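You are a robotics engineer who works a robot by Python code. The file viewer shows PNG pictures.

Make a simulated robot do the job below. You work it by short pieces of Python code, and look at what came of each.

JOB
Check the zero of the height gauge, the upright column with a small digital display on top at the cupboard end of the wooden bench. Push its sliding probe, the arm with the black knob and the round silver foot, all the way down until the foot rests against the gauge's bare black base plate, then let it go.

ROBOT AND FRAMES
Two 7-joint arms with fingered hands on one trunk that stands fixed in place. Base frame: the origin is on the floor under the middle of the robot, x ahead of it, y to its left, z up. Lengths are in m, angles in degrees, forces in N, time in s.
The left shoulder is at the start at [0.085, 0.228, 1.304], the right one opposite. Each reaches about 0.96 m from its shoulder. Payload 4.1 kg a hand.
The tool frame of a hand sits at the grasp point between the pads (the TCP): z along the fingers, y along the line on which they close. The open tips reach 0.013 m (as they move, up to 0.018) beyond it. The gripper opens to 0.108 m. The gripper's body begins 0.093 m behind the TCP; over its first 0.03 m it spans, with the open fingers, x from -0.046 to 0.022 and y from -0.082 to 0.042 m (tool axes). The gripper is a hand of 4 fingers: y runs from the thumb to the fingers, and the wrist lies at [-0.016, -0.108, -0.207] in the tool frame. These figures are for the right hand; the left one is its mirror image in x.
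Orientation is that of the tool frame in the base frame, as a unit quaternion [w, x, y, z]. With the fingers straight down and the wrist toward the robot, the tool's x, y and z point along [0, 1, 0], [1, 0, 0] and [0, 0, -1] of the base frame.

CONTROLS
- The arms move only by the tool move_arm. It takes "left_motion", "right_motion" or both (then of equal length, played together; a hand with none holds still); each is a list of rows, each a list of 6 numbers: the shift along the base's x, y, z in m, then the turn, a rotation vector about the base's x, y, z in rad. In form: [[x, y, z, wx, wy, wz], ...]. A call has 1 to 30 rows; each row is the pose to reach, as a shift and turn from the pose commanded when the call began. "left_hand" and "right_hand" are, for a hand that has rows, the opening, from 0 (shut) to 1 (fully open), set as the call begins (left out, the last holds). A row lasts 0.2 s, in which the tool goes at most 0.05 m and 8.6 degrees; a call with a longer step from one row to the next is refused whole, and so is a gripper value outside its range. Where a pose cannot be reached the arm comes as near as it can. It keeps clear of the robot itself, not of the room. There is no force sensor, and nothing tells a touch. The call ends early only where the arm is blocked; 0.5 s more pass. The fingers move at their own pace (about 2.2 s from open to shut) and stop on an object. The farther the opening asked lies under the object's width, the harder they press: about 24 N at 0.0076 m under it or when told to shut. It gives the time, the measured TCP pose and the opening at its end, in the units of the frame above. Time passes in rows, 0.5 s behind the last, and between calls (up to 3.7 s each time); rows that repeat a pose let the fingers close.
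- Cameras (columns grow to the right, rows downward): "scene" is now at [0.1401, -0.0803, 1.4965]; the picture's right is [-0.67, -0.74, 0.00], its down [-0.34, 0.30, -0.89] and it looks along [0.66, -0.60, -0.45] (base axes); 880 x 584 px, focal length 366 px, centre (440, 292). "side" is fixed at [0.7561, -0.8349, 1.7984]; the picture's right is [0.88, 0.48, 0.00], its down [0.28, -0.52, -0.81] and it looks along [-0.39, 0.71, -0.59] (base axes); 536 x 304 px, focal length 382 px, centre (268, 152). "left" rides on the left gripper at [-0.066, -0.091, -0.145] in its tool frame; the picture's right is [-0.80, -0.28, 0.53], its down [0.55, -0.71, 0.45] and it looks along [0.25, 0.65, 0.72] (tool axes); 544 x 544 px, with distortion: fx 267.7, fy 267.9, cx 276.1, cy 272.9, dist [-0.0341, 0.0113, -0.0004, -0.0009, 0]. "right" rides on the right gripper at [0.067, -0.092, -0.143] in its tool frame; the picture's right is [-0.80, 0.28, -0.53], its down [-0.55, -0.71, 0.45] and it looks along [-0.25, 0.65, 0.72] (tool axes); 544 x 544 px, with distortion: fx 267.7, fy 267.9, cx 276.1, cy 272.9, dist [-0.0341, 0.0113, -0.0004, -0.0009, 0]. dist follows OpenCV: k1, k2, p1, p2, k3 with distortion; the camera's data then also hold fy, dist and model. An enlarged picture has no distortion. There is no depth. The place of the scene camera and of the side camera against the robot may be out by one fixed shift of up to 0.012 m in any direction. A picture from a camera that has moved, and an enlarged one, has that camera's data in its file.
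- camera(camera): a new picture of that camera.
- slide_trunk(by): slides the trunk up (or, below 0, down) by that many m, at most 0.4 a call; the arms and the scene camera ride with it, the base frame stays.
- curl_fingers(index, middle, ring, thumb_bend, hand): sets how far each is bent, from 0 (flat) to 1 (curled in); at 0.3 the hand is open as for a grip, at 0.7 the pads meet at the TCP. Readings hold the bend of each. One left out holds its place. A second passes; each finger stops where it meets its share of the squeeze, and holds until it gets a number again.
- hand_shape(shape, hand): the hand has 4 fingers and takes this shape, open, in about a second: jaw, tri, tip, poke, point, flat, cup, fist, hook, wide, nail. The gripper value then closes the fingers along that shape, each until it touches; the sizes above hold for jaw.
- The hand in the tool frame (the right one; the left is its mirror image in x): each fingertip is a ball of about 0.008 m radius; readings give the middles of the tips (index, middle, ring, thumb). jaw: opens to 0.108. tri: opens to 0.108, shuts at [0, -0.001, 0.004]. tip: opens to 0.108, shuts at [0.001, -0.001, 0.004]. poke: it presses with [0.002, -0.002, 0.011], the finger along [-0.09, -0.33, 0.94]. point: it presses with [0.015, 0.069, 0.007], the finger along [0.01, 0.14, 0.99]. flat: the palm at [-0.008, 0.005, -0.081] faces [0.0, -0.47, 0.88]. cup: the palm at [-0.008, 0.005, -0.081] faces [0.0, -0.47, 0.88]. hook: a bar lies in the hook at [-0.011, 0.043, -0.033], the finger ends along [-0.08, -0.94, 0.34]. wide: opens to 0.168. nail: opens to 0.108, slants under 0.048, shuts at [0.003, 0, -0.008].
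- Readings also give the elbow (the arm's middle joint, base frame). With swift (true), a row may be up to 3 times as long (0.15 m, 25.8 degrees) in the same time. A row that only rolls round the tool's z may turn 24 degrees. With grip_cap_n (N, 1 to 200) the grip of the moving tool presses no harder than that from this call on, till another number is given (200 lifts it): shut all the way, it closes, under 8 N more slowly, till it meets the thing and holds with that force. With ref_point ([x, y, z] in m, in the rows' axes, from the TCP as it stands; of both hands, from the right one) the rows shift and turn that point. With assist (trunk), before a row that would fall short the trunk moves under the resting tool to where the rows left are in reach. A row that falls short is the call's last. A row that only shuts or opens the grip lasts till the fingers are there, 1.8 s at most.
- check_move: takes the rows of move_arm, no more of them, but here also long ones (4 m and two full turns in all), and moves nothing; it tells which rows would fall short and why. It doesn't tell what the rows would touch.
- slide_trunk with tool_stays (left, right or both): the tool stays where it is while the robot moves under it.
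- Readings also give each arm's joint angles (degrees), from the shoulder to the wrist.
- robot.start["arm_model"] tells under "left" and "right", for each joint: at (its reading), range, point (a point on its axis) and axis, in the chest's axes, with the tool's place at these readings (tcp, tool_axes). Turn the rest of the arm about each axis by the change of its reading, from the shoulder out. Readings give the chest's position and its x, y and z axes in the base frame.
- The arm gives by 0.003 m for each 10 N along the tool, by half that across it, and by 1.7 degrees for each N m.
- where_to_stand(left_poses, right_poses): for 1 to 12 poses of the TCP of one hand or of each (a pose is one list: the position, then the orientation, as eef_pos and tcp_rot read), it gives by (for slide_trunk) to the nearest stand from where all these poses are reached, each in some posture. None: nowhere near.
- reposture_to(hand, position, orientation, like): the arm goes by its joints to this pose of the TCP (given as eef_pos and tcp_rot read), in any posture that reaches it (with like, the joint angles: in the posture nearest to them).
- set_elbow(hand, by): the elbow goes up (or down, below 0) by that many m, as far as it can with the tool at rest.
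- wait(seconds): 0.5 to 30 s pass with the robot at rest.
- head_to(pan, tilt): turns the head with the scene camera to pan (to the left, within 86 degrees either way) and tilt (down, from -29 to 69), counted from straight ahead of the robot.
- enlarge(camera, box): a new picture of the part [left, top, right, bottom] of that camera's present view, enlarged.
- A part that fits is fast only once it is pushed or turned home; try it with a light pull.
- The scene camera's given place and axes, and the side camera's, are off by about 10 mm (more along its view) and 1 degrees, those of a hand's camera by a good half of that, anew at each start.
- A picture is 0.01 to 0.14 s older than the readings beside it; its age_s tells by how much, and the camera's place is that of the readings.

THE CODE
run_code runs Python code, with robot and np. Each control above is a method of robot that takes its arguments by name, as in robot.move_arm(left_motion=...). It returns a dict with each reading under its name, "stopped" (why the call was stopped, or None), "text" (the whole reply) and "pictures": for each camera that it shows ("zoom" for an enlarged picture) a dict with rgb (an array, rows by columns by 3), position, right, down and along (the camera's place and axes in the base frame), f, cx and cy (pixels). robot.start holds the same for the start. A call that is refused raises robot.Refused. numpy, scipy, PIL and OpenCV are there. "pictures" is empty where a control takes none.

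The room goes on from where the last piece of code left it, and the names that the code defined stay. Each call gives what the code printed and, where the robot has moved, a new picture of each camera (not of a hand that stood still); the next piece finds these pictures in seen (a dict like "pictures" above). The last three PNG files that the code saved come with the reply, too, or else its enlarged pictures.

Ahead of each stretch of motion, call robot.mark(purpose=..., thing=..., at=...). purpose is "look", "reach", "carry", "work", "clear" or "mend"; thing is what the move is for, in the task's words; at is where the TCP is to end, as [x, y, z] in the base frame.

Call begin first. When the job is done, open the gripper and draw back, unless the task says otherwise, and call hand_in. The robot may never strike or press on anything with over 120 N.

Request:
begin()

```text
The code runs in /workdir/runs/start0.
time: 0.0
left_eef_pos: [0.5364, -0.0762, 1.501]
left_tcp_rot: [0.001, 0.706, 0.708, 0.001]
left_finger_gap: 0.1076
left_shape: jaw
left_bend: [0.3, 0.3, 0.3, 0.3]
left_fingertips: [[-0.0083, 0.0619, 0.0044], [0.0103, 0.0608, 0.0036], [0.0278, 0.0622, 0.0], [0.0067, -0.0615, 0.002]]
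left_joint angles: [135.4, 36.4, -76.5, 65.3, -81.2, 96.9, -120.6]
left_elbow: [0.342, 0.2375, 1.5898]
right_eef_pos: [0.399, -0.4456, 1.5508]
right_tcp_rot: [-0.001, 0.707, 0.708, 0.0]
right_finger_gap: 0.1075
right_shape: jaw
right_bend: [0.3, 0.3, 0.3, 0.3]
right_fingertips: [[0.0087, 0.0613, 0.0036], [-0.0101, 0.0623, 0.0044], [-0.0283, 0.0616, 0.0002], [-0.007, -0.0612, 0.0026]]
right_joint angles: [23.9, 131.8, 23.7, 94.2, 127.6, -92.1, 25.0]
right_elbow: [0.0358, -0.5168, 1.5323]
trunk travel left (down, up): [-0.775, 0.165]
chest position: [0.003, -0.0022, 1.2685]
chest axes: [[1.0, -0.0004, -0.0027], [0.0004, 1.0, 0.0018], [0.0027, -0.0019, 1.0]]
head pan, tilt: [-42.0, 26.7]
at 0 s; pictures: scene, right, left, side
```

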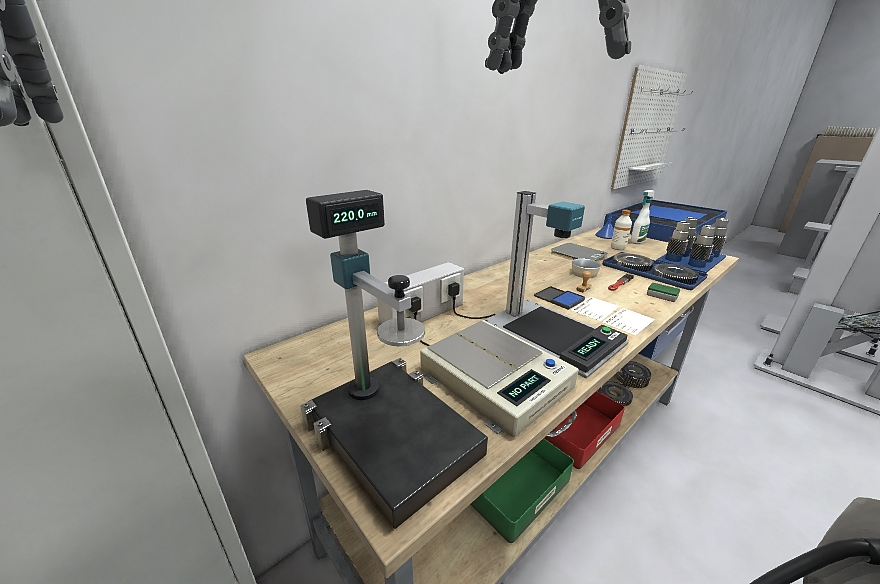

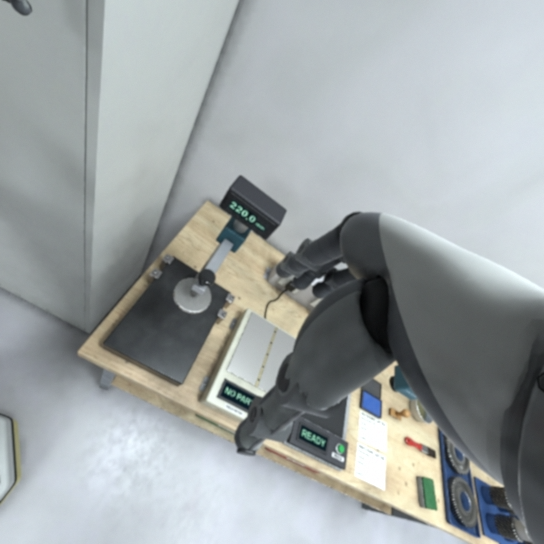

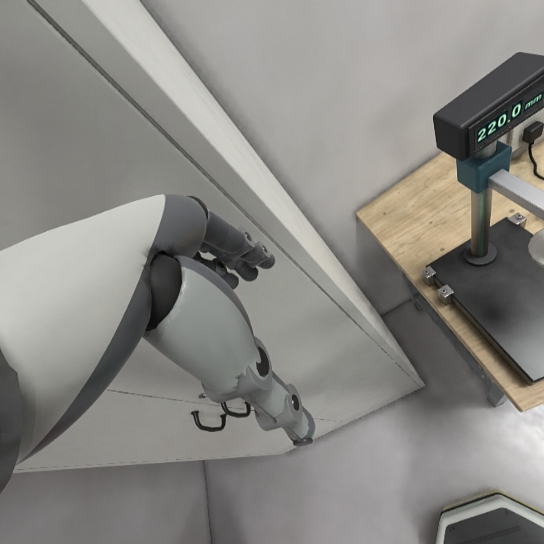

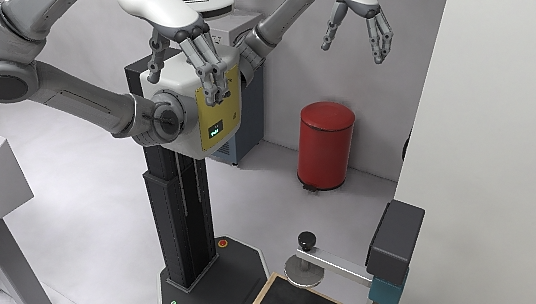

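```python
import numpy as np, json
from PIL import Image
S=robot.start
print(S.keys())
for k,p in S['pictures'].items():
    print(k,{a:(b if a!='rgb' else b.shape) for a,b in p.items()})
print(S['arm_model'])
Z={}
def zoom(cam,box,name):
    r=robot.enlarge(camera=cam,box=box)
    p=r['pictures']['zoom']
    Z[name]=p
    Image.fromarray(p['rgb']).save(name+'.png')
    print(name,{a:(b if a!='rgb' else b.shape) for a,b in p.items()})
    return p
zoom('scene',[290,180,470,360],'z_scene')
zoom('side',[260,180,440,304],'z_side')
zoom('right',[150,170,300,320],'z_right')
```

```text
dict_keys(['stopped', 'text', 'time', 'left_eef_pos', 'left_tcp_rot', 'left_finger_gap', 'left_shape', 'left_bend', 'left_fingertips', 'left_joint angles', 'left_elbow', 'right_eef_pos', 'right_tcp_rot', 'right_finger_gap', 'right_shape', 'right_bend', 'right_fingertips', 'right_joint angles', 'right_elbow', 'trunk travel left (down, up)', 'chest position', 'chest axes', 'head pan, tilt', 'pictures', 'arm_model'])
scene {'position': array([ 0.1401, -0.0803,  1.4965]), 'right': array([-6.688e-01, -7.434e-01,  4.000e-04]), 'down': array([-0.3367,  0.3024, -0.8917]), 'along': array([ 0.6628, -0.5966, -0.4525]), 'f': 366.1, 'cx': 440.0, 'cy': 292.0, 'age_s': 0.034, 'rgb': (584, 880, 3)}
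right {'position': array([ 0.3055, -0.3807,  1.6951]), 'right': array([ 0.2829, -0.7987,  0.531 ]), 'down': array([-0.7068, -0.5479, -0.4475]), 'along': array([ 0.6484, -0.2487, -0.7195]), 'f': 267.7, 'cx': 276.1, 'cy': 272.9, 'fy': 267.9, 'dist': array([-0.0341,  0.0113, -0.0004, -0.0009,  0.    ]), 'model': 'radial', 'age_s': 0.046, 'rgb': (544, 544, 3)}
left {'position': array([ 0.4457, -0.144 ,  1.6457]), 'right': array([-0.2808, -0.7983, -0.5329]), 'down': array([-0.7055,  0.5481, -0.4494]), 'along': array([ 0.6507,  0.2497, -0.7171]), 'f': 267.7, 'cx': 276.1, 'cy': 272.9, 'fy': 267.9, 'dist': array([-0.0341,  0.0113, -0.0004, -0.0009,  0.    ]), 'model': 'radial', 'age_s': 0.044, 'rgb': (544, 544, 3)}
side {'position': array([ 0.7561, -0.8349,  1.7984]), 'right': array([0.8789, 0.477 , 0.    ]), 'down': array([ 0.2796, -0.5151, -0.8103]), 'along': array([-0.3865,  0.7121, -0.5861]), 'f': 382.0, 'cx': 268.0, 'cy': 152.0, 'age_s': 0.054, 'rgb': (304, 536, 3)}
{'left': {'at': [135.39, 36.44, -76.5, 65.27, -81.21, 96.89, -120.65], 'range': [[-66.0, 170.0], [-23.0, 147.0], [-147.0, 147.0], [2.0, 144.0], [-164.0, 164.0], [-115.0, 115.0], [-172.0, 172.0]], 'point': [[0.0666, 0.168, 0.0002], [0.0818, 0.2307, 0.0357], [0.1577, 0.2442, 0.1208], [0.3367, 0.2444, 0.3227], [0.3897, 0.1708, 0.3854], [0.4192, -0.0539, 0.4426], [0.4526, -0.0541, 0.3989]], 'axis': [[0.0008, -0.9559, -0.2938], [-0.7137, -0.2063, 0.6694], [-0.661, -0.1177, -0.7411], [0.7481, -0.0262, -0.6631], [-0.3298, 0.8525, -0.4057], [0.6835, 0.512, 0.5203], [-0.607, 0.0027, 0.7947]], 'slides': [False, False, False, False, False, False, False], 'tcp': [0.5288, -0.0708, 0.2364], 'tool_axes': [[-0.0004, 1.0, -0.0037], [1.0, 0.0005, 0.0064], [0.0064, -0.0037, -1.0]]}, 'right': {'at': [23.86, 131.85, 23.68, 94.2, 127.65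, -92.11, 25.0], 'range': [[-66.0, 170.0], [-23.0, 147.0], [-147.0, 147.0], [2.0, 144.0], [-164.0, 164.0], [-115.0, 115.0], [-172.0, 172.0]], 'point': [[0.0666, -0.1633, 0.0008], [0.0754, -0.2364, 0.0027], [0.0558, -0.323, 0.0755], [0.0318, -0.5135, 0.2652], [0.1019, -0.4916, 0.3474], [0.2807, -0.4556, 0.4936], [0.3139, -0.4557, 0.4499]], 'axis': [[-0.0008, -0.9548, 0.2973], [-0.9135, -0.1203, -0.3887], [-0.1705, -0.7543, 0.634], [-0.7052, 0.5428, 0.4561], [0.6988, 0.4236, 0.5763], [0.3361, -0.9057, 0.2583], [0.6053, -0.0024, -0.796]], 'slides': [False, False, False, False, False, False, False], 'tcp': [0.3898, -0.44, 0.2871], 'tool_axes': [[0.0003, 1.0, -0.0028], [1.0, -0.0003, 0.0044], [0.0044, -0.0028, -1.0]]}}
z_scene {'position': array([ 0.1401, -0.0803,  1.4965]), 'right': array([-6.688e-01, -7.434e-01,  4.000e-04]), 'down': array([-0.3367,  0.3024, -0.8917]), 'along': array([ 0.6628, -0.5966, -0.4525]), 'f': 1187.8, 'cx': 634.7, 'cy': 363.4, 'age_s': 0.034, 'rgb': (584, 880, 3)}
z_side {'position': array([ 0.7561, -0.8349,  1.7984]), 'right': array([0.8789, 0.477 , 0.    ]), 'down': array([ 0.2796, -0.5151, -0.8103]), 'along': array([-0.3865,  0.7121, -0.5861]), 'f': 936.4, 'cx': 67.0, 'cy': -68.6, 'age_s': 0.054, 'rgb': (304, 536, 3)}
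z_right {'position': array([ 0.3055, -0.3807,  1.6951]), 'right': array([ 0.2829, -0.7987,  0.531 ]), 'down': array([-0.7068, -0.5479, -0.4475]), 'along': array([ 0.6484, -0.2487, -0.7195]), 'f': 961.8, 'cx': 457.3, 'cy': 373.2, 'age_s': 0.046, 'rgb': (544, 544, 3)}
at 0 s; pictures: z_scene.png, z_side.png, z_right.png
```

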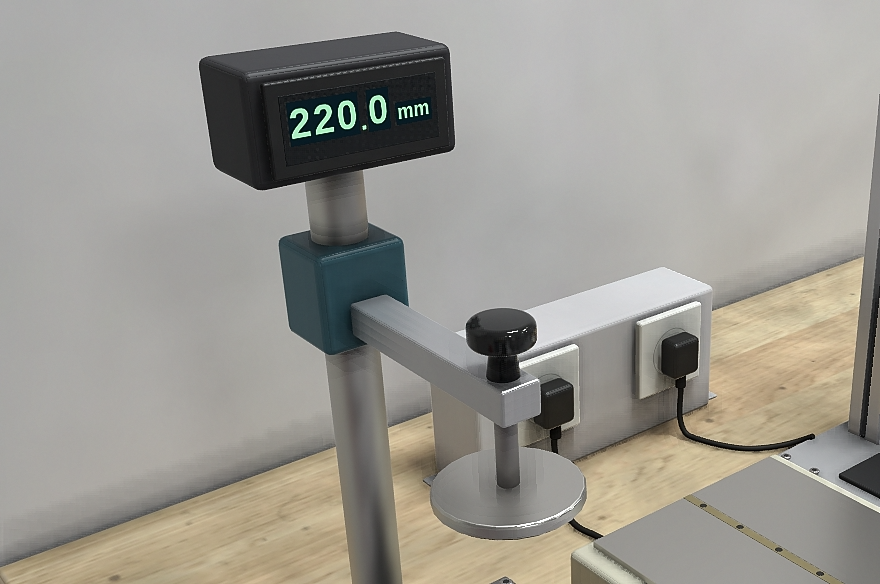

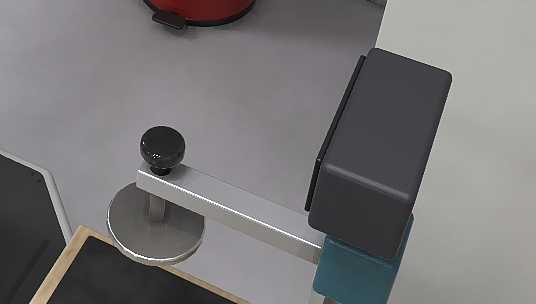

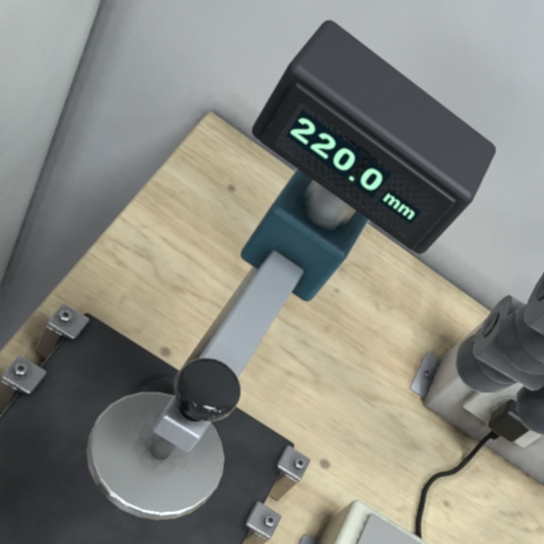

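```python
zoom('scene',[280,330,520,540],'z_scene2')
zoom('right',[80,230,260,410],'z_right2')
zoom('left',[364,30,544,210],'z_left')
def ray(p,u,v):
    import cv2
    if 'dist' in p:
        K=np.array([[p['f'],0,p['cx']],[0,p.get('fy',p['f']),p['cy']],[0,0,1]])
        x,y=cv2.undistortPoints(np.array([[[u,v]]],float),K,np.array(p['dist']))[0,0]
    else:
        x=(u-p['cx'])/p['f'];y=(v-p['cy'])/p['f']
    d=np.array(p['along'])+x*np.array(p['right'])+y*np.array(p['down'])
    return np.array(p['position']),d/np.linalg.norm(d)
def tri(*obs):
    A=np.zeros((3,3));b=np.zeros(3);R=[]
    for p,u,v in obs:
        o,d=ray(p,u,v);M=np.eye(3)-np.outer(d,d);A+=M;b+=M@o;R.append((o,M))
    X=np.linalg.solve(A,b)
    return X,[round(float(np.linalg.norm(M@(X-o))),4) for o,M in R]
def proj(p,X):
    d=np.array(X)-p['position']; z=d@p['along']
    x=d@p['right']/z;y=d@p['down']/z
    if 'dist' in p:
        k=p['dist'];r2=x*x+y*y;s=1+k[0]*r2+k[1]*r2*r2
        x,y=x*s,y*s
    return np.array([p['cx']+p['f']*x,p['cy']+p['f']*y])
print('knob top',tri((Z['z_scene'],501,322),(Z['z_side'],162,143),(Z['z_right'],208,386)))
print('foot',tri((Z['z_scene'],508,485),(Z['z_side'],156,219),(Z['z_right'],158,452)))
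```

```text
z_scene2 {'position': array([ 0.1401, -0.0803,  1.4965]), 'right': array([-6.688e-01, -7.434e-01,  4.000e-04]), 'down': array([-0.3367,  0.3024, -0.8917]), 'along': array([ 0.6628, -0.5966, -0.4525]), 'f': 1018.2, 'cx': 551.2, 'cy': -105.7, 'age_s': 0.034, 'rgb': (584, 880, 3)}
z_right2 {'position': array([ 0.3055, -0.3807,  1.6951]), 'right': array([ 0.2829, -0.7987,  0.531 ]), 'down': array([-0.7068, -0.5479, -0.4475]), 'along': array([ 0.6484, -0.2487, -0.7195]), 'f': 792.6, 'cx': 591.5, 'cy': 129.3, 'age_s': 0.046, 'rgb': (544, 544, 3)}
z_left {'position': array([ 0.4457, -0.144 ,  1.6457]), 'right': array([-0.2808, -0.7983, -0.5329]), 'down': array([-0.7055,  0.5481, -0.4494]), 'along': array([ 0.6507,  0.2497, -0.7171]), 'f': 777.7, 'cx': -257.1, 'cy': 725.4, 'age_s': 0.044, 'rgb': (544, 544, 3)}
knob top (array([ 0.59098934, -0.39445116,  1.25431962]), [0.0101, 0.0117, 0.0115])
foot (array([ 0.59085847, -0.39293297,  1.16078026]), [0.0121, 0.0128, 0.0147])
at 0 s; pictures: z_scene2.png, z_right2.png, z_left.png
```

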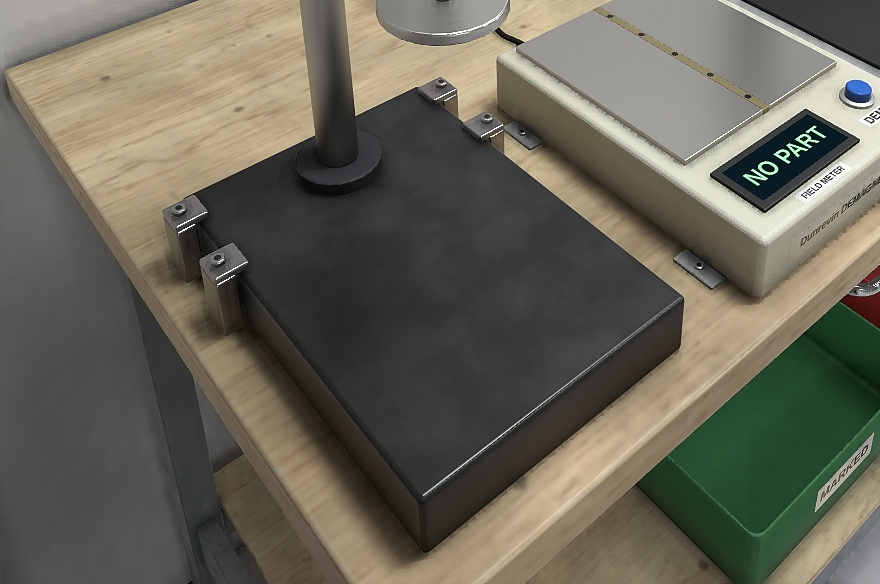

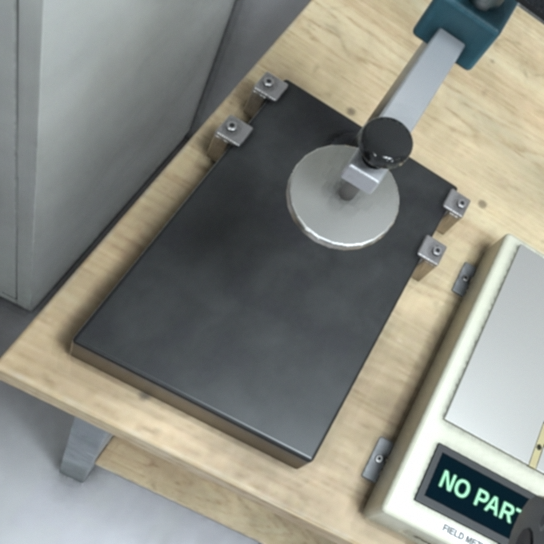

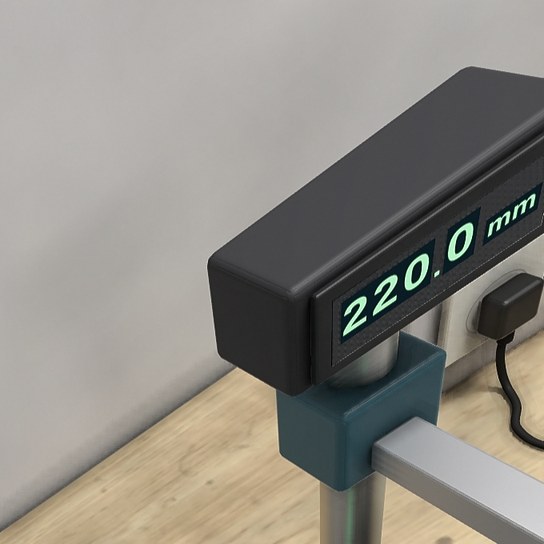

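```python
zoom('left',[384,190,544,350],'z_left2')
zoom('scene',[470,0,650,120],'z_scene_rh')
zoom('side',[130,0,410,159],'z_side_h')
from scipy.spatial.transform import Rotation as Rot
def Rq(q): return Rot.from_quat([q[1],q[2],q[3],q[0]])
tips={}
for h in ['left','right']:
    tips[h]=Rq(S[h+'_tcp_rot']).apply(S[h+'_fingertips'])+S[h+'_eef_pos']
    print(h,tips[h])
    for n in ['z_scene_rh','z_side_h']:
        print(n,[proj(Z[n],t).round(1) for t in tips[h]])
```

```text
z_left2 {'position': array([ 0.4457, -0.144 ,  1.6457]), 'right': array([-0.2808, -0.7983, -0.5329]), 'down': array([-0.7055,  0.5481, -0.4494]), 'along': array([ 0.6507,  0.2497, -0.7171]), 'f': 873.0, 'cx': -354.3, 'cy': 281.2, 'age_s': 0.044, 'rgb': (544, 544, 3)}
z_scene_rh {'position': array([ 0.1401, -0.0803,  1.4965]), 'right': array([-6.688e-01, -7.434e-01,  4.000e-04]), 'down': array([-0.3367,  0.3024, -0.8917]), 'along': array([ 0.6628, -0.5966, -0.4525]), 'f': 1781.8, 'cx': -144.0, 'cy': 1421.1, 'age_s': 0.034, 'rgb': (584, 880, 3)}
z_side_h {'position': array([ 0.7561, -0.8349,  1.7984]), 'right': array([0.8789, 0.477 , 0.    ]), 'down': array([ 0.2796, -0.5151, -0.8103]), 'along': array([-0.3865,  0.7121, -0.5861]), 'f': 730.3, 'cx': 264.2, 'cy': 290.6, 'age_s': 0.054, 'rgb': (304, 536, 3)}
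left [[ 0.59833543 -0.08432484  1.49677516]
 [ 0.59718056 -0.06572803  1.49757197]
 [ 0.59852086 -0.04822416  1.50117584]
 [ 0.4748872  -0.06967399  1.49882601]]
z_scene_rh [array([-1911.1,   514.2]), array([-2063.8,   508.6]), array([-2227.5,   482.7]), array([-2069.5,   494.2])]
z_side_h [array([471.7, 114.4]), array([475.5, 107.6]), array([481.6,  99.2]), array([368.,  88.])]
right [[ 0.4602825  -0.43680823  1.54712573]
 [ 0.46130792 -0.45560565  1.54629773]
 [ 0.46063957 -0.47381253  1.55047297]
 [ 0.33780633 -0.45268288  1.54827654]]
z_scene_rh [array([ 81.7, 265.3]), array([132.1, 276.8]), array([185.5, 262. ]), array([637.4, 203.5])]
z_side_h [array([170.3, 177.8]), array([156.9, 189.6]), array([140.6, 194.9]), array([ 31. , 150.7])]
at 0 s; pictures: z_left2.png, z_scene_rh.png, z_side_h.png
```

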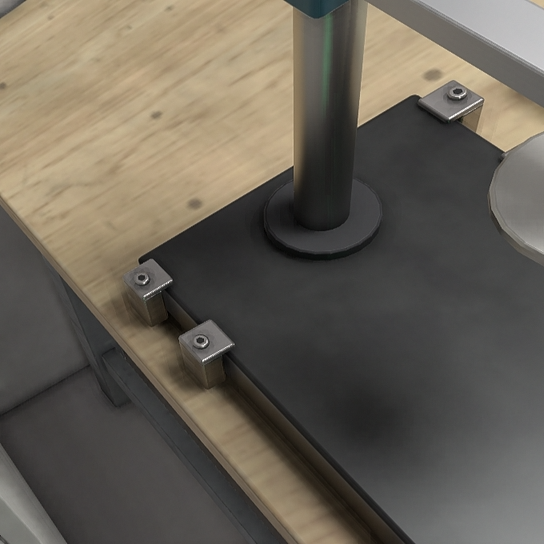

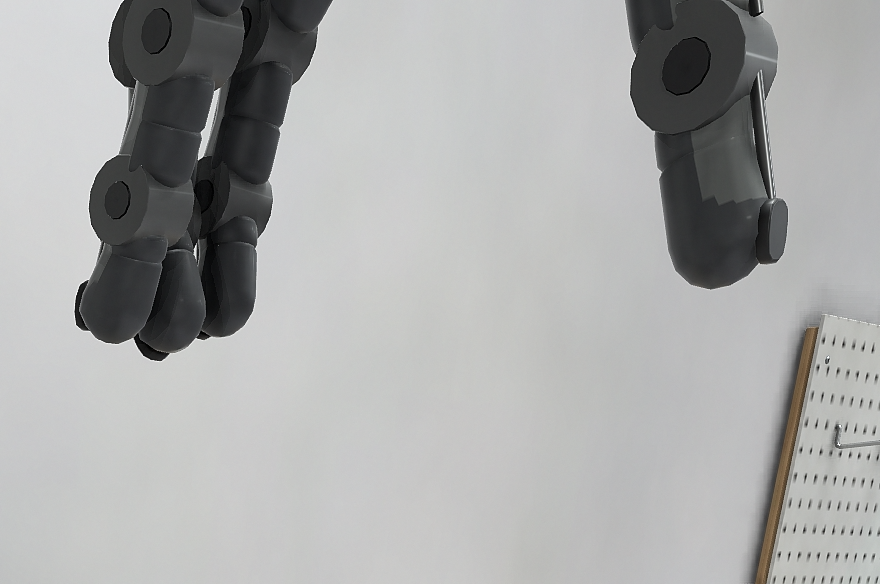

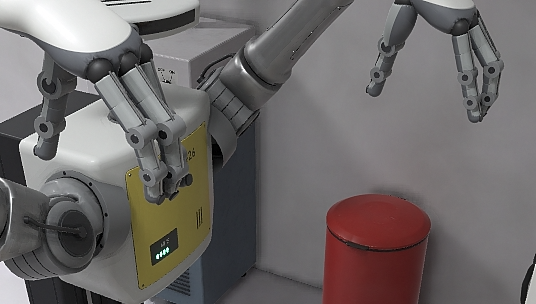

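```python
from scipy.optimize import least_squares
camof=lambda n: n.split('_')[1].rstrip('2')
OBS={
'A':[('z_scene2',180,208),('z_right2',268,82),('z_left2',142,278)],
'B':[('z_scene2',219,258),('z_right2',231,126),('z_left2',201,341)],
'C':[('z_scene2',440,82),('z_right2',462,203),('z_left2',457,92)],
'D':[('z_scene2',487,118),('z_right2',436,250)],
'FL':[('z_scene2',423,498),('z_right2',74,343)],
'FR':[('z_scene2',683,297),('z_right2',311,459)],
'dot':[('z_scene',364,127),('z_right',352,180),('z_left',437,273)],
'knob':[('z_scene',501,321),('z_side',162,142),('z_right',208,386)],
'foot':[('z_scene',508,483),('z_side',156,219),('z_right',158,452)],
'col':[('z_scene2',338,155),('z_left2',323,213)],
'm1':[('z_scene2',699,265),('z_right2',379,458)],
'm2':[('z_scene2',522,130),('z_right2',465,279)],
}
KN=[(tips['right'][0],'z_scene_rh',116,311),(tips['right'][1],'z_scene_rh',168,321),(tips['right'][2],'z_scene_rh',224,308),(tips['right'][3],'z_scene_rh',711,245),
(tips['right'][3],'z_side_h',45,150),(tips['left'][3],'z_side_h',374,89),(tips['left'][0],'z_side_h',475,116),(tips['right'][2],'z_side_h',155,195)]
cams=['scene','side','right','left']
def corr(p,c):
    R=Rot.from_rotvec(c[3:]);q=dict(p)
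    q['position']=p['position']+c[:3]
    for k in ['right','down','along']: q[k]=R.apply(p[k])
    return q
names=list(OBS)
X0=np.array([tri(*[(Z[n],u,v) for n,u,v in OBS[k]])[0] for k in names])
def res(x):
    C={c:x[6*i:6*i+6] for i,c in enumerate(cams)};X=x[24:].reshape(-1,3);r=[]
    for c in cams:
        s=1 if c in('scene','side') else .55
        r+=list(C[c][:3]/(.008*s))+list(C[c][3:]/(np.radians(.8)*s))
    for k,P in zip(names,X):
        for n,u,v in OBS[k]: r+=list((proj(corr(Z[n],C[camof(n)]),P)-[u,v])/1.5)
    for P,n,u,v in KN: r+=list((proj(corr(Z[n],C[camof(n)]),P)-[u,v])/(8 if 'scene' in n else 2.5))
    return np.array(r)
sol=least_squares(res,np.r_[np.zeros(24),X0.ravel()])
C={c:sol.x[6*i:6*i+6] for i,c in enumerate(cams)}
cov=np.linalg.inv(sol.jac.T@sol.jac);sd=np.sqrt(np.diag(cov))
for c in cams: print(c,C[c][:3].round(4),np.degrees(C[c][3:]).round(2))
P=dict(zip(names,sol.x[24:].reshape(-1,3)))
for i,k in enumerate(names): print(k,P[k].round(4),sd[24+3*i:27+3*i].round(4))
print(sol.fun.round(1))
```

```text
scene [ 0.0203 -0.016   0.0007] [-1.05 -0.65  0.36]
side [-0.0033 -0.0106  0.006 ] [ 0.02 -0.32  0.12]
right [0.0008 0.0078 0.0103] [0.17 0.14 0.12]
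left [-0.0019  0.0023  0.0002] [ 0.22  0.03 -0.02]
A [ 0.7785 -0.2791  0.9542] [0.0058 0.0035 0.0078]
B [ 0.7126 -0.279   0.9546] [0.005  0.0034 0.0073]
C [ 0.7808 -0.5193  0.9515] [0.0062 0.0043 0.0086]
D [ 0.7121 -0.5179  0.9537] [0.0057 0.0042 0.0082]
FL [ 0.4801 -0.2895  0.9439] [0.0035 0.0034 0.0066]
FR [ 0.4806 -0.506   0.9436] [0.0035 0.0037 0.0069]
dot [ 0.7104 -0.3979  1.3382] [0.0034 0.0025 0.0025]
knob [ 0.5915 -0.3958  1.268 ] [0.0024 0.0023 0.0024]
foot [ 0.5927 -0.3963  1.1771] [0.0027 0.0024 0.0031]
col [ 0.7499 -0.398   0.9567] [0.0058 0.0038 0.0081]
m1 [ 0.5188 -0.5717  0.8993] [0.004  0.0044 0.0082]
m2 [ 0.7293 -0.572   0.9017] [0.0065 0.005  0.0098]
[ 2.5 -2.   0.1 -1.3 -0.8  0.5 -0.4 -1.3  0.7  0.  -0.4  0.1  0.2  1.8
  2.3  0.4  0.3  0.3 -0.4  0.5  0.   0.5  0.1 -0.  -0.1 -0.   0.   0.1
  0.  -0.  -0.1 -0.2  0.2  0.3 -0.2  0.3 -0.2  0.4 -0.2 -0.2  0.2 -0.3
 -0.4 -0.1  0.1  0.6  0.5  0.2 -0.1 -0.7 -0.8 -0.2  0.1  1.   0.5  0.3
 -0.  -0.7  0.1  0.   0.2  0.2  0.2 -0.3  0.1 -0.1  0.1 -0.1 -0.   0.2
 -0.3 -0.1  0.4 -0.2 -0.3  0.2 -0.5 -0.1  0.1  0.6  0.4  0.1 -0.1 -0.5
 -0.2 -0.4 -0.2 -0.1 -0.3 -0.3 -0.2 -0.1 -0.3  0.1 -0.1  0.1  0.6  0.1
 -0.6 -0.1]
at 0 s; pictures: none, as the robot has not moved
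```

```python
knob=P['knob'].copy(); knob[:2]=[0.592,-0.396]
R0=Rq(S['right_tcp_rot']); p0=np.array(S['right_eef_pos'])
Rdown=Rot.from_matrix(np.array([[0,1,0],[1,0,0],[0,0,-1]]).T)
fd=Rdown.apply(np.array([-0.09,-0.33,0.94]));fd/=np.linalg.norm(fd)
ax=np.cross(fd,[0,0,-1]);ang=np.arcsin(np.linalg.norm(ax));ax/=np.linalg.norm(ax)
Rt=Rot.from_rotvec(ax*ang)*Rdown
press=np.array([0.002,-0.002,0.011])
tcp_touch=knob-Rt.apply(press)
print(np.degrees(ang),ax,tcp_touch,'wrist',tcp_touch+Rt.apply([-0.016,-0.108,-0.207]))
rv=(Rt*R0.inv()).as_rotvec()
rows=[list(tcp_touch+[0,0,dz]-p0)+list(rv) for dz in (0.03,0,-0.05,-0.1,-0.15,-0.2,-0.23)]
print(robot.check_move(right_motion=rows)['text'])
```

```text
19.99572674642132 [ 0.26311741 -0.96476382  0.        ] [ 0.59028948 -0.39901196  1.27881285] wrist [ 0.42030452 -0.43191695  1.43626562]
every row is in reach
right fingertips at the last pose, as now bent (base frame): [[0.646, -0.389, 1.067], [0.648, -0.408, 1.066], [0.647, -0.427, 1.068], [0.531, -0.403, 1.027]]
at 0 s; pictures: scene, side
```

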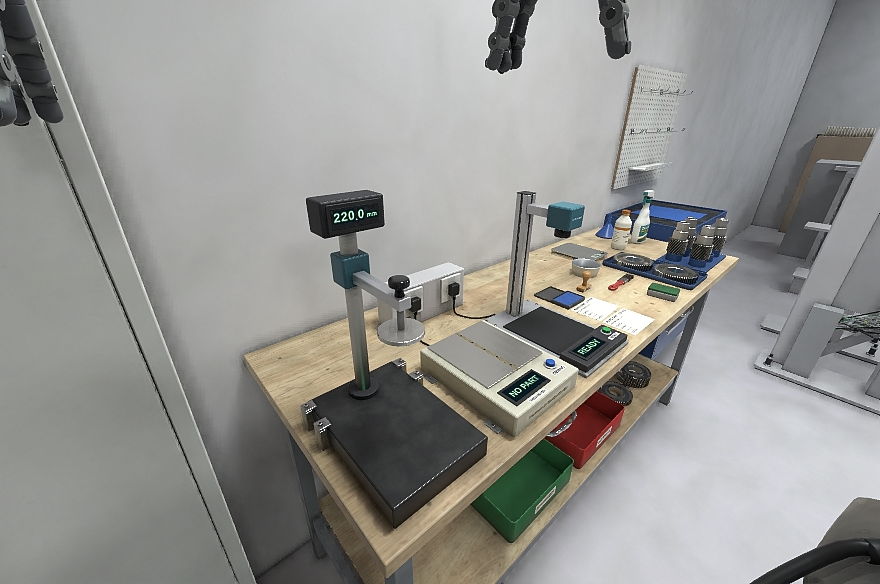

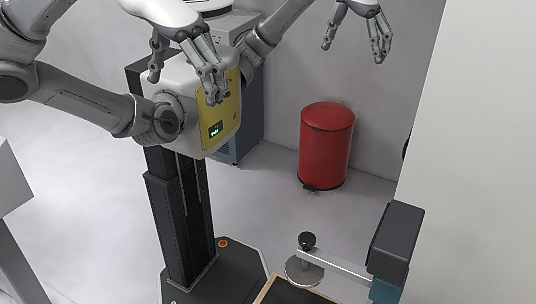

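```python
goal=tcp_touch+[0,0,0.025]
robot.mark(purpose="reach",thing="black knob of the height gauge's sliding probe",at=[float(v) for v in goal])
r=robot.hand_shape(shape="poke",hand="right")
print(r['text'])
p0=np.array(r['right_eef_pos']);R0=Rq(r['right_tcp_rot'])
rv=(Rt*R0.inv()).as_rotvec()
ctrl=goal+np.array([-0.02,-0.005,0.10])
N=12;rows=[]
for i in range(1,N+1):
    t=i/N;s=t*t*(3-2*t)
    p=(1-s)**2*p0+2*s*(1-s)*ctrl+s*s*goal
    rows.append([float(v) for v in np.r_[p-p0,rv*min(1,s*1.1)]])
print(np.linalg.norm(np.diff(np.vstack([np.zeros(6),rows])[:,:3],axis=0),axis=1).round(3))
r=robot.move_arm(right_motion=rows)
print(r['text'])
```

```text
time: 1.6
left_eef_pos: [0.5364, -0.0762, 1.5013]
left_tcp_rot: [0.0, 0.706, 0.708, 0.001]
left_finger_gap: 0.1076
left_shape: jaw
left_bend: [0.3, 0.3, 0.3, 0.3]
left_fingertips: [[-0.0083, 0.0619, 0.0044], [0.0103, 0.0608, 0.0036], [0.0278, 0.0622, 0.0], [0.0067, -0.0615, 0.002]]
left_joint angles: [135.4, 36.3, -76.5, 65.1, -81.2, 97.0, -120.8]
left_elbow: [0.342, 0.2375, 1.5898]
right_eef_pos: [0.3992, -0.4457, 1.5509]
right_tcp_rot: [-0.001, 0.707, 0.708, 0.0]
right_finger_gap: 0.0001
right_shape: poke
right_bend: [0.68, 0.9, 0.93, 1.0]
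right_fingertips: [[0.0018, 0.0052, 0.0045], [-0.0098, -0.003, -0.0451], [-0.0275, -0.0081, -0.0555], [0.0056, -0.0009, -0.0398]]
right_joint angles: [23.8, 131.9, 23.7, 94.1, 127.7, -92.1, 24.9]
right_elbow: [0.0358, -0.5168, 1.5323]
trunk travel left (down, up): [-0.775, 0.165]
chest position: [0.0029, -0.0023, 1.2685]
chest axes: [[1.0, 0.0, -0.0026], [0.0, 1.0, 0.0019], [0.0026, -0.0019, 1.0]]
head pan, tilt: [-42.0, 26.7]
[0.009 0.024 0.035 0.041 0.043 0.041 0.037 0.031 0.025 0.018 0.012 0.004]
time: 5.1
left_eef_pos: [0.5363, -0.0761, 1.5012]
left_tcp_rot: [0.0, 0.706, 0.708, 0.001]
left_finger_gap: 0.1076
left_shape: jaw
left_bend: [0.3, 0.3, 0.3, 0.3]
left_fingertips: [[-0.0083, 0.0619, 0.0044], [0.0103, 0.0608, 0.0036], [0.0278, 0.0622, 0.0], [0.0067, -0.0615, 0.002]]
left_joint angles: [135.5, 36.4, -76.5, 65.3, -81.2, 97.0, -120.7]
left_elbow: [0.3414, 0.242, 1.5925]
right_eef_pos: [0.5867, -0.3979, 1.304]
right_tcp_rot: [0.085, 0.697, 0.696, 0.15]
right_finger_gap: 0.0001
right_shape: poke
right_bend: [0.71, 0.93, 0.95, 1.0]
right_fingertips: [[0.0022, 0.0009, 0.0031], [-0.0105, -0.0034, -0.0509], [-0.0268, -0.0087, -0.0594], [0.006, -0.0028, -0.0433]]
right_joint angles: [0.0, 119.1, 9.9, 126.9, 72.1, -38.3, 65.8]
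right_elbow: [0.0984, -0.5708, 1.4592]
right joints allow a turn about the tool's z of: [130.0, -20.0]
trunk travel left (down, up): [-0.775, 0.165]
chest position: [0.0047, -0.002, 1.2677]
chest axes: [[1.0, 0.0, -0.0031], [0.0, 1.0, 0.0019], [0.0031, -0.0019, 1.0]]
head pan, tilt: [-42.0, 26.7]
at 5 s; pictures: scene, right, side
```

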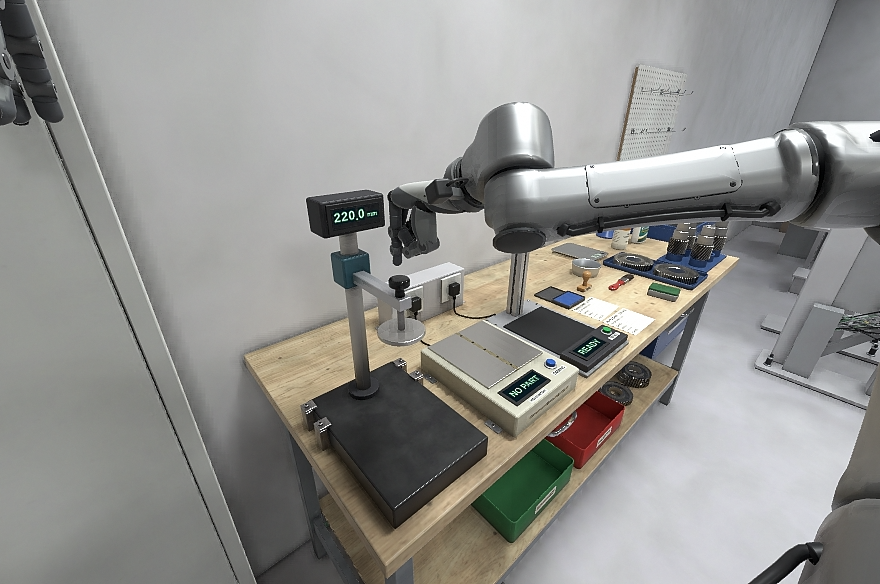

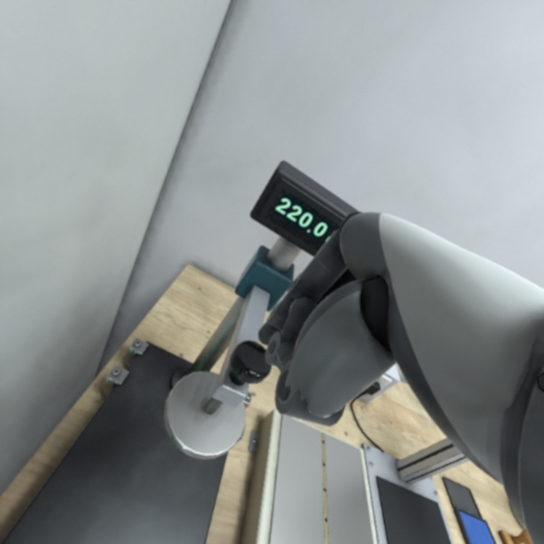

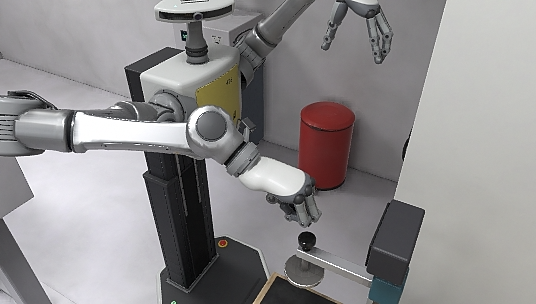

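```python
from PIL import ImageDraw
tip=Rq(r['right_tcp_rot']).apply(r['right_fingertips'][0])+r['right_eef_pos']
print('tip centre',tip)
for cam,box,n in [('scene',[355,225,445,315],'z_scene_a'),('side',[265,195,355,265],'z_side_a'),('right',[205,300,305,400],'z_right_a')]:
    p=zoom(cam,box,n);q=corr(p,C[cam]) if cam!='right' else p
    im=Image.fromarray(p['rgb']);d=ImageDraw.Draw(im)
    for X,c in [(tip,'red'),(knob,'yellow'),(np.r_[tip[:2],knob[2]],'cyan')]:
        u,v=proj(q,X);print(n,c,round(u),round(v));d.ellipse([u-2,v-2,u+2,v+2],fill=c)
    im.save(n+'.png')
```

```text
tip centre [ 0.5885348  -0.39544432  1.30157861]
z_scene_a {'position': array([ 0.1408, -0.0803,  1.4965]), 'right': array([-6.685e-01, -7.437e-01,  7.000e-04]), 'down': array([-0.3372,  0.3023, -0.8916]), 'along': array([ 0.6629, -0.5963, -0.4529]), 'f': 2375.7, 'cx': 699.6, 'cy': 434.8, 'age_s': 0.038, 'rgb': (584, 880, 3)}
z_scene_a red 435 223
z_scene_a yellow 435 350
z_scene_a cyan 441 355
z_side_a {'position': array([ 0.7561, -0.8349,  1.7984]), 'right': array([0.8789, 0.477 , 0.    ]), 'down': array([ 0.2796, -0.5151, -0.8103]), 'along': array([-0.3865,  0.7121, -0.5861]), 'f': 1658.8, 'cx': 85.6, 'cy': -186.7, 'age_s': 0.025, 'rgb': (304, 536, 3)}
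z_side_a red 253 127
z_side_a yellow 255 186
z_side_a cyan 248 182
z_right_a {'position': array([ 0.453 , -0.3437,  1.4169]), 'right': array([ 0.1028, -0.8458,  0.5236]), 'down': array([-0.5141, -0.4958, -0.6998]), 'along': array([ 0.8516, -0.1972, -0.4858]), 'f': 1440.0, 'cx': 386.3, 'cy': -145.9, 'age_s': 0.05, 'rgb': (544, 544, 3)}
z_right_a red 365 145
z_right_a yellow 247 274
z_right_a cyan 239 292
at 5 s; pictures: z_scene_a.png, z_side_a.png, z_right_a.png
```

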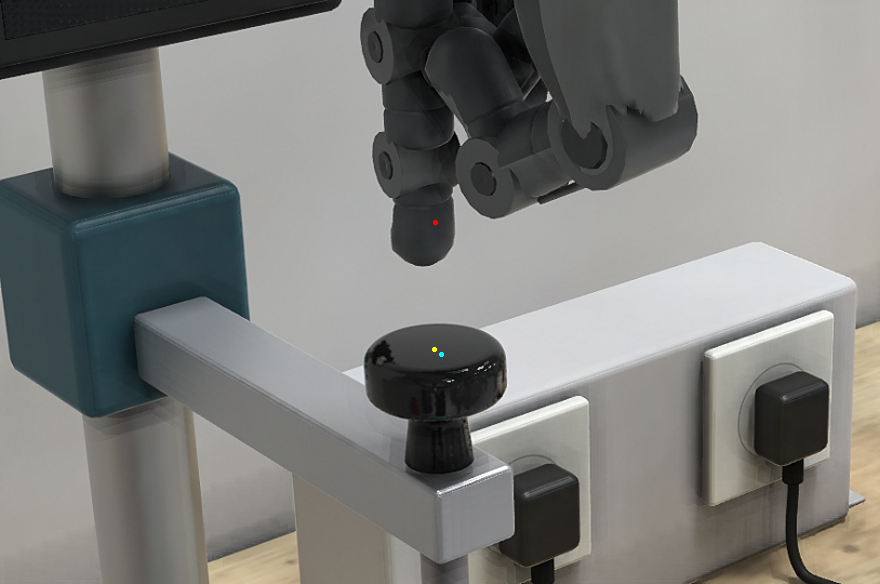

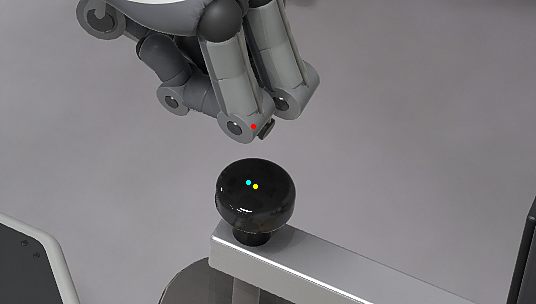

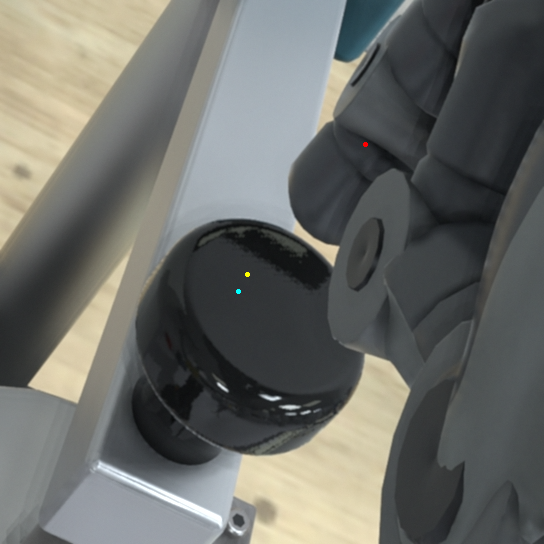

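```python
Rs=Rq(S['right_tcp_rot']);Rn=Rq(r['right_tcp_rot']);D=Rn*Rs.inv()
cr=np.r_[D.apply(C['right'][:3]),D.apply(C['right'][3:])]
for c_r in (cr,np.zeros(6)):
    qs=corr(Z['z_scene_a'],C['scene']);qr=corr(Z['z_right_a'],c_r)
    a=tri((qs,422,235),(qr,335,195));b=tri((qs,434,348),(qr,266,308))
    print(a,b,(b[0]-a[0]).round(4))
rows=[[0.002,0,-z,0,0,0] for z in np.linspace(0.03,0.26,8)]
print(robot.check_move(right_motion=rows)['text'])
```

```text
(array([ 0.58703867, -0.39010406,  1.30042029]), [0.0004, 0.0004]) (array([ 0.59389198, -0.39642632,  1.26797417]), [0.0007, 0.0007]) [ 0.0069 -0.0063 -0.0324]
(array([ 0.58428458, -0.3921774 ,  1.29907648]), [0.0033, 0.0033]) (array([ 0.59184651, -0.39880927,  1.26677652]), [0.0027, 0.0027]) [ 0.0076 -0.0066 -0.0323]
every row is in reach
right fingertips at the last pose, as now bent (base frame): [[0.591, -0.395, 1.043], [0.569, -0.412, 1.091], [0.562, -0.43, 1.096], [0.572, -0.395, 1.086]]
at 5 s; pictures: scene, side
```

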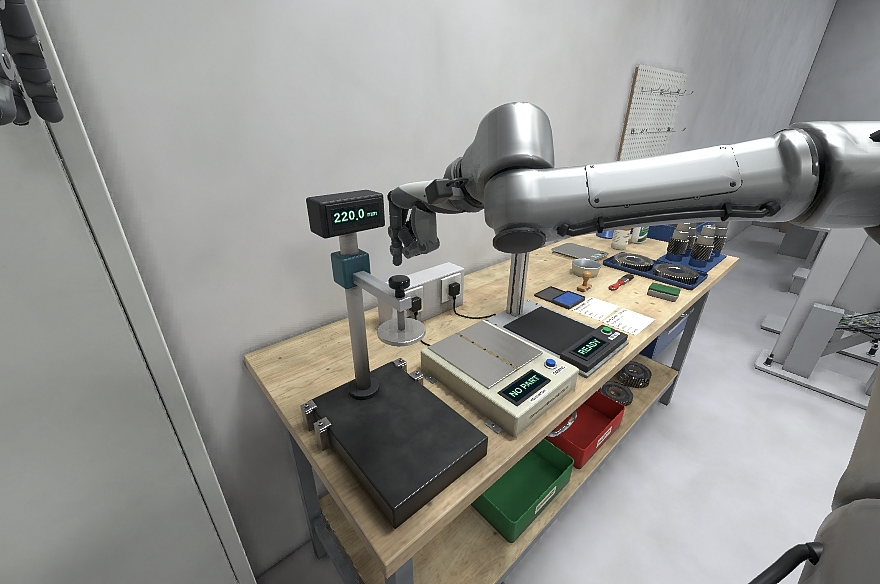

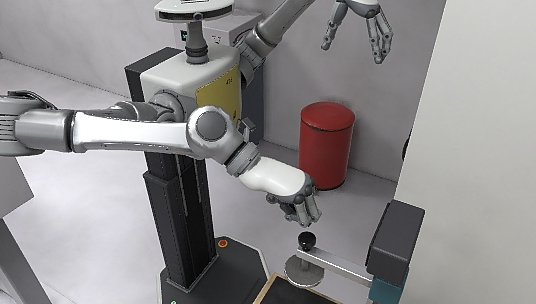

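```python
pc=np.array(r['right_eef_pos'])
robot.mark(purpose="work",thing="sliding probe of the height gauge",at=[float(pc[0]+0.005),float(pc[1]-0.003),float(pc[2]-0.246)])
rows=[[0.002,-0.001,-0.006,0,0,0],[0.0045,-0.0027,-0.015,0,0,0],[0.005,-0.003,-0.022,0,0,0],[0.005,-0.003,-0.028,0,0,0],[0.005,-0.003,-0.034,0,0,0],[0.005,-0.003,-0.040,0,0,0]]
r=robot.move_arm(right_motion=rows)
def show(r):
    print(r['stopped'],{k:r[k] for k in r if k.startswith('right')},r['chest position'])
    print('tip',Rq(r['right_tcp_rot']).apply(r['right_fingertips'][0])+r['right_eef_pos'])
show(r)
zoom('scene',[295,185,465,345],'z_scene_b');zoom('right',[205,290,315,400],'z_right_b');zoom('side',[265,205,355,275],'z_side_b')
```

```text
None {'right_eef_pos': [0.5903, -0.4003, 1.2662], 'right_tcp_rot': [0.085, 0.698, 0.695, 0.149], 'right_finger_gap': 0.0001, 'right_shape': 'poke', 'right_bend': [0.71, 0.93, 0.95, 1.0], 'right_fingertips': [[0.0027, -0.0001, 0.0029], [-0.0105, -0.0034, -0.0509], [-0.0268, -0.0087, -0.0594], [0.006, -0.0028, -0.0433]], 'right_joint angles': [-6.6, 118.0, 9.5, 128.0, 61.8, -34.9, 72.2], 'right_elbow': [0.1089, -0.5742, 1.4495], "right joints allow a turn about the tool's z of": [130.0, -20.0]} [0.0044, -0.0022, 1.2677]
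tip [ 0.59112249 -0.39735258  1.26368083]
z_scene_b {'position': array([ 0.1405, -0.0805,  1.4965]), 'right': array([-6.686e-01, -7.436e-01,  5.000e-04]), 'down': array([-0.337 ,  0.3025, -0.8916]), 'along': array([ 0.6629, -0.5963, -0.4528]), 'f': 1336.3, 'cx': 659.0, 'cy': 390.6, 'age_s': 0.037, 'rgb': (584, 880, 3)}
z_right_b {'position': array([ 0.4557, -0.347 ,  1.3763]), 'right': array([ 0.1011, -0.8477,  0.5208]), 'down': array([-0.5143, -0.4926, -0.702 ]), 'along': array([ 0.8516, -0.1969, -0.4858]), 'f': 1310.4, 'cx': 351.3, 'cy': -83.8, 'age_s': 0.048, 'rgb': (544, 544, 3)}
z_side_b {'position': array([ 0.7561, -0.8349,  1.7984]), 'right': array([0.8789, 0.477 , 0.    ]), 'down': array([ 0.2796, -0.5151, -0.8103]), 'along': array([-0.3865,  0.7121, -0.5861]), 'f': 1658.8, 'cx': 85.6, 'cy': -230.2, 'age_s': 0.024, 'rgb': (304, 536, 3)}
at 7 s; pictures: scene, right, side, z_scene_b.png, z_right_b.png, z_side_b.png
```

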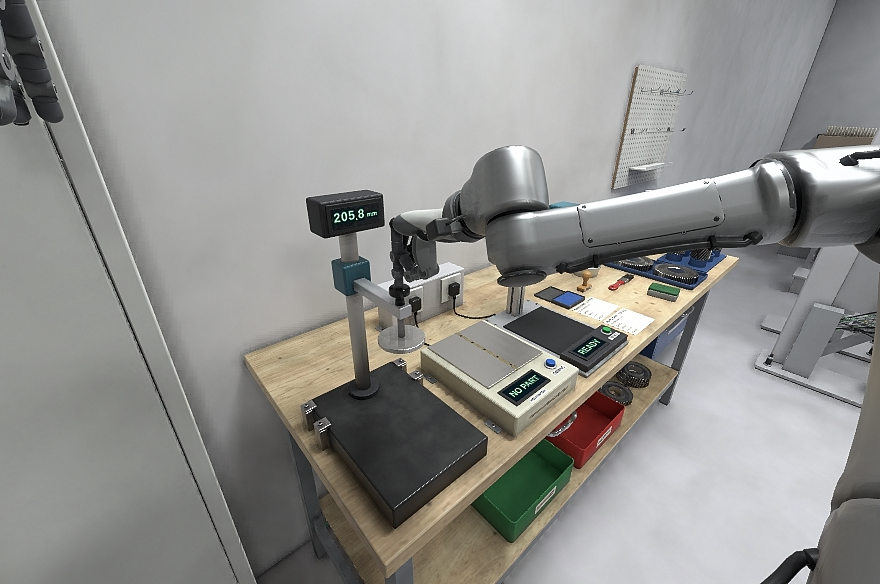

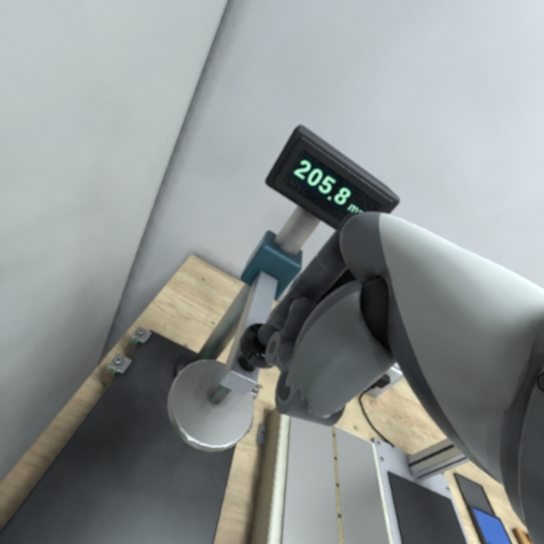

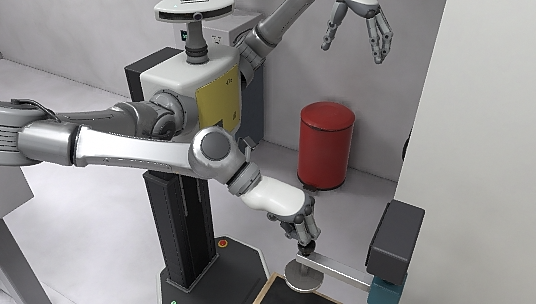

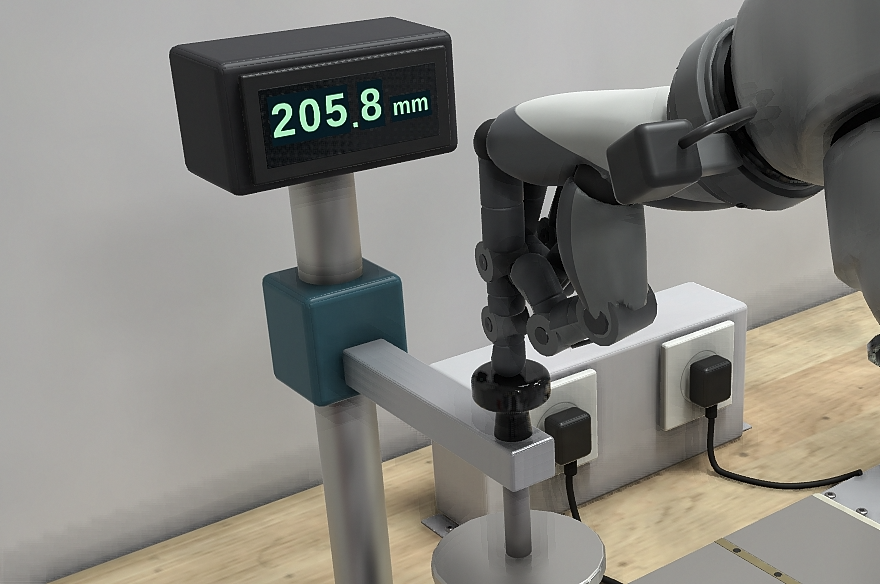

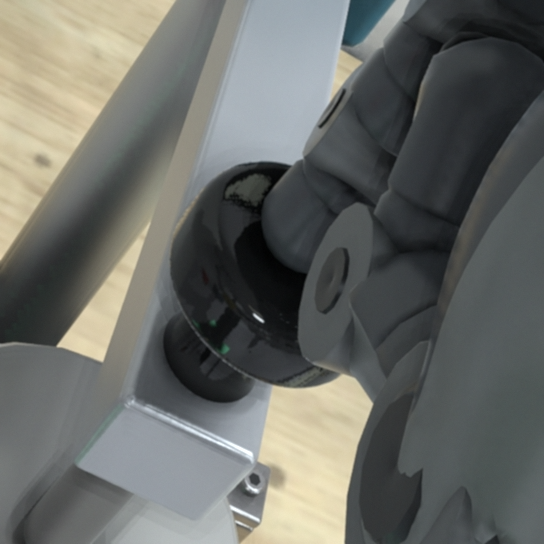

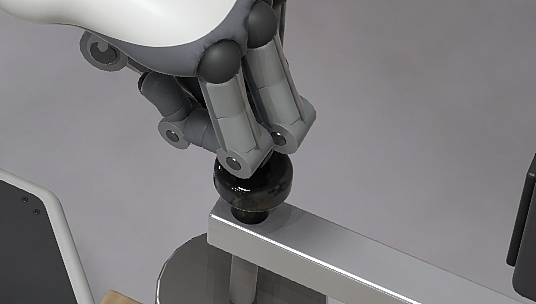

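```python
N=18;T=0.201
v=np.minimum(1,np.minimum(np.arange(1,N+1)/4,np.arange(N,0,-1)/6));z=np.cumsum(v)/v.sum()*T
r=robot.move_arm(right_motion=[[0,0,-float(a),0,0,0] for a in z])
show(r)
zoom('scene',[295,185,405,255],'z_scene_c');zoom('scene',[340,340,480,470],'z_scene_d');zoom('right',[150,280,330,460],'z_right_c')
```

```text
None {'right_eef_pos': [0.593, -0.3979, 1.0662], 'right_tcp_rot': [0.086, 0.698, 0.695, 0.151], 'right_finger_gap': 0.0001, 'right_shape': 'poke', 'right_bend': [0.74, 0.93, 0.95, 1.0], 'right_fingertips': [[0.0047, -0.0098, 0.0003], [-0.0105, -0.0034, -0.0509], [-0.0268, -0.0087, -0.0594], [0.0058, -0.0043, -0.044]], 'right_joint angles': [-59.2, 126.9, 23.1, 116.3, -17.9, -24.2, 142.0], 'right_elbow': [0.1883, -0.5627, 1.4295], "right joints allow a turn about the tool's z of": [90.0, -10.0]} [0.0045, -0.0018, 1.2679]
tip [ 0.58379663 -0.39300111  1.06311474]
z_scene_c {'position': array([ 0.1406, -0.08  ,  1.4968]), 'right': array([-0.6686, -0.7436,  0.0008]), 'down': array([-0.3371,  0.3022, -0.8917]), 'along': array([ 0.6628, -0.5964, -0.4527]), 'f': 2928.9, 'cx': 1160.0, 'cy': 868.0, 'age_s': 0.043, 'rgb': (584, 880, 3)}
z_scene_d {'position': array([ 0.1406, -0.08  ,  1.4968]), 'right': array([-0.6686, -0.7436,  0.0008]), 'down': array([-0.3371,  0.3022, -0.8917]), 'along': array([ 0.6628, -0.5964, -0.4527]), 'f': 1644.7, 'cx': 574.8, 'cy': -215.6, 'age_s': 0.043, 'rgb': (584, 880, 3)}
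z_right_c {'position': array([ 0.4587, -0.3457,  1.1764]), 'right': array([ 0.1036, -0.8479,  0.5199]), 'down': array([-0.5087, -0.4944, -0.7048]), 'along': array([ 0.8547, -0.1915, -0.4825]), 'f': 793.6, 'cx': 380.6, 'cy': -21.1, 'age_s': 0.054, 'rgb': (544, 544, 3)}
at 11 s; pictures: scene, right, side, z_scene_c.png, z_scene_d.png, z_right_c.png
```

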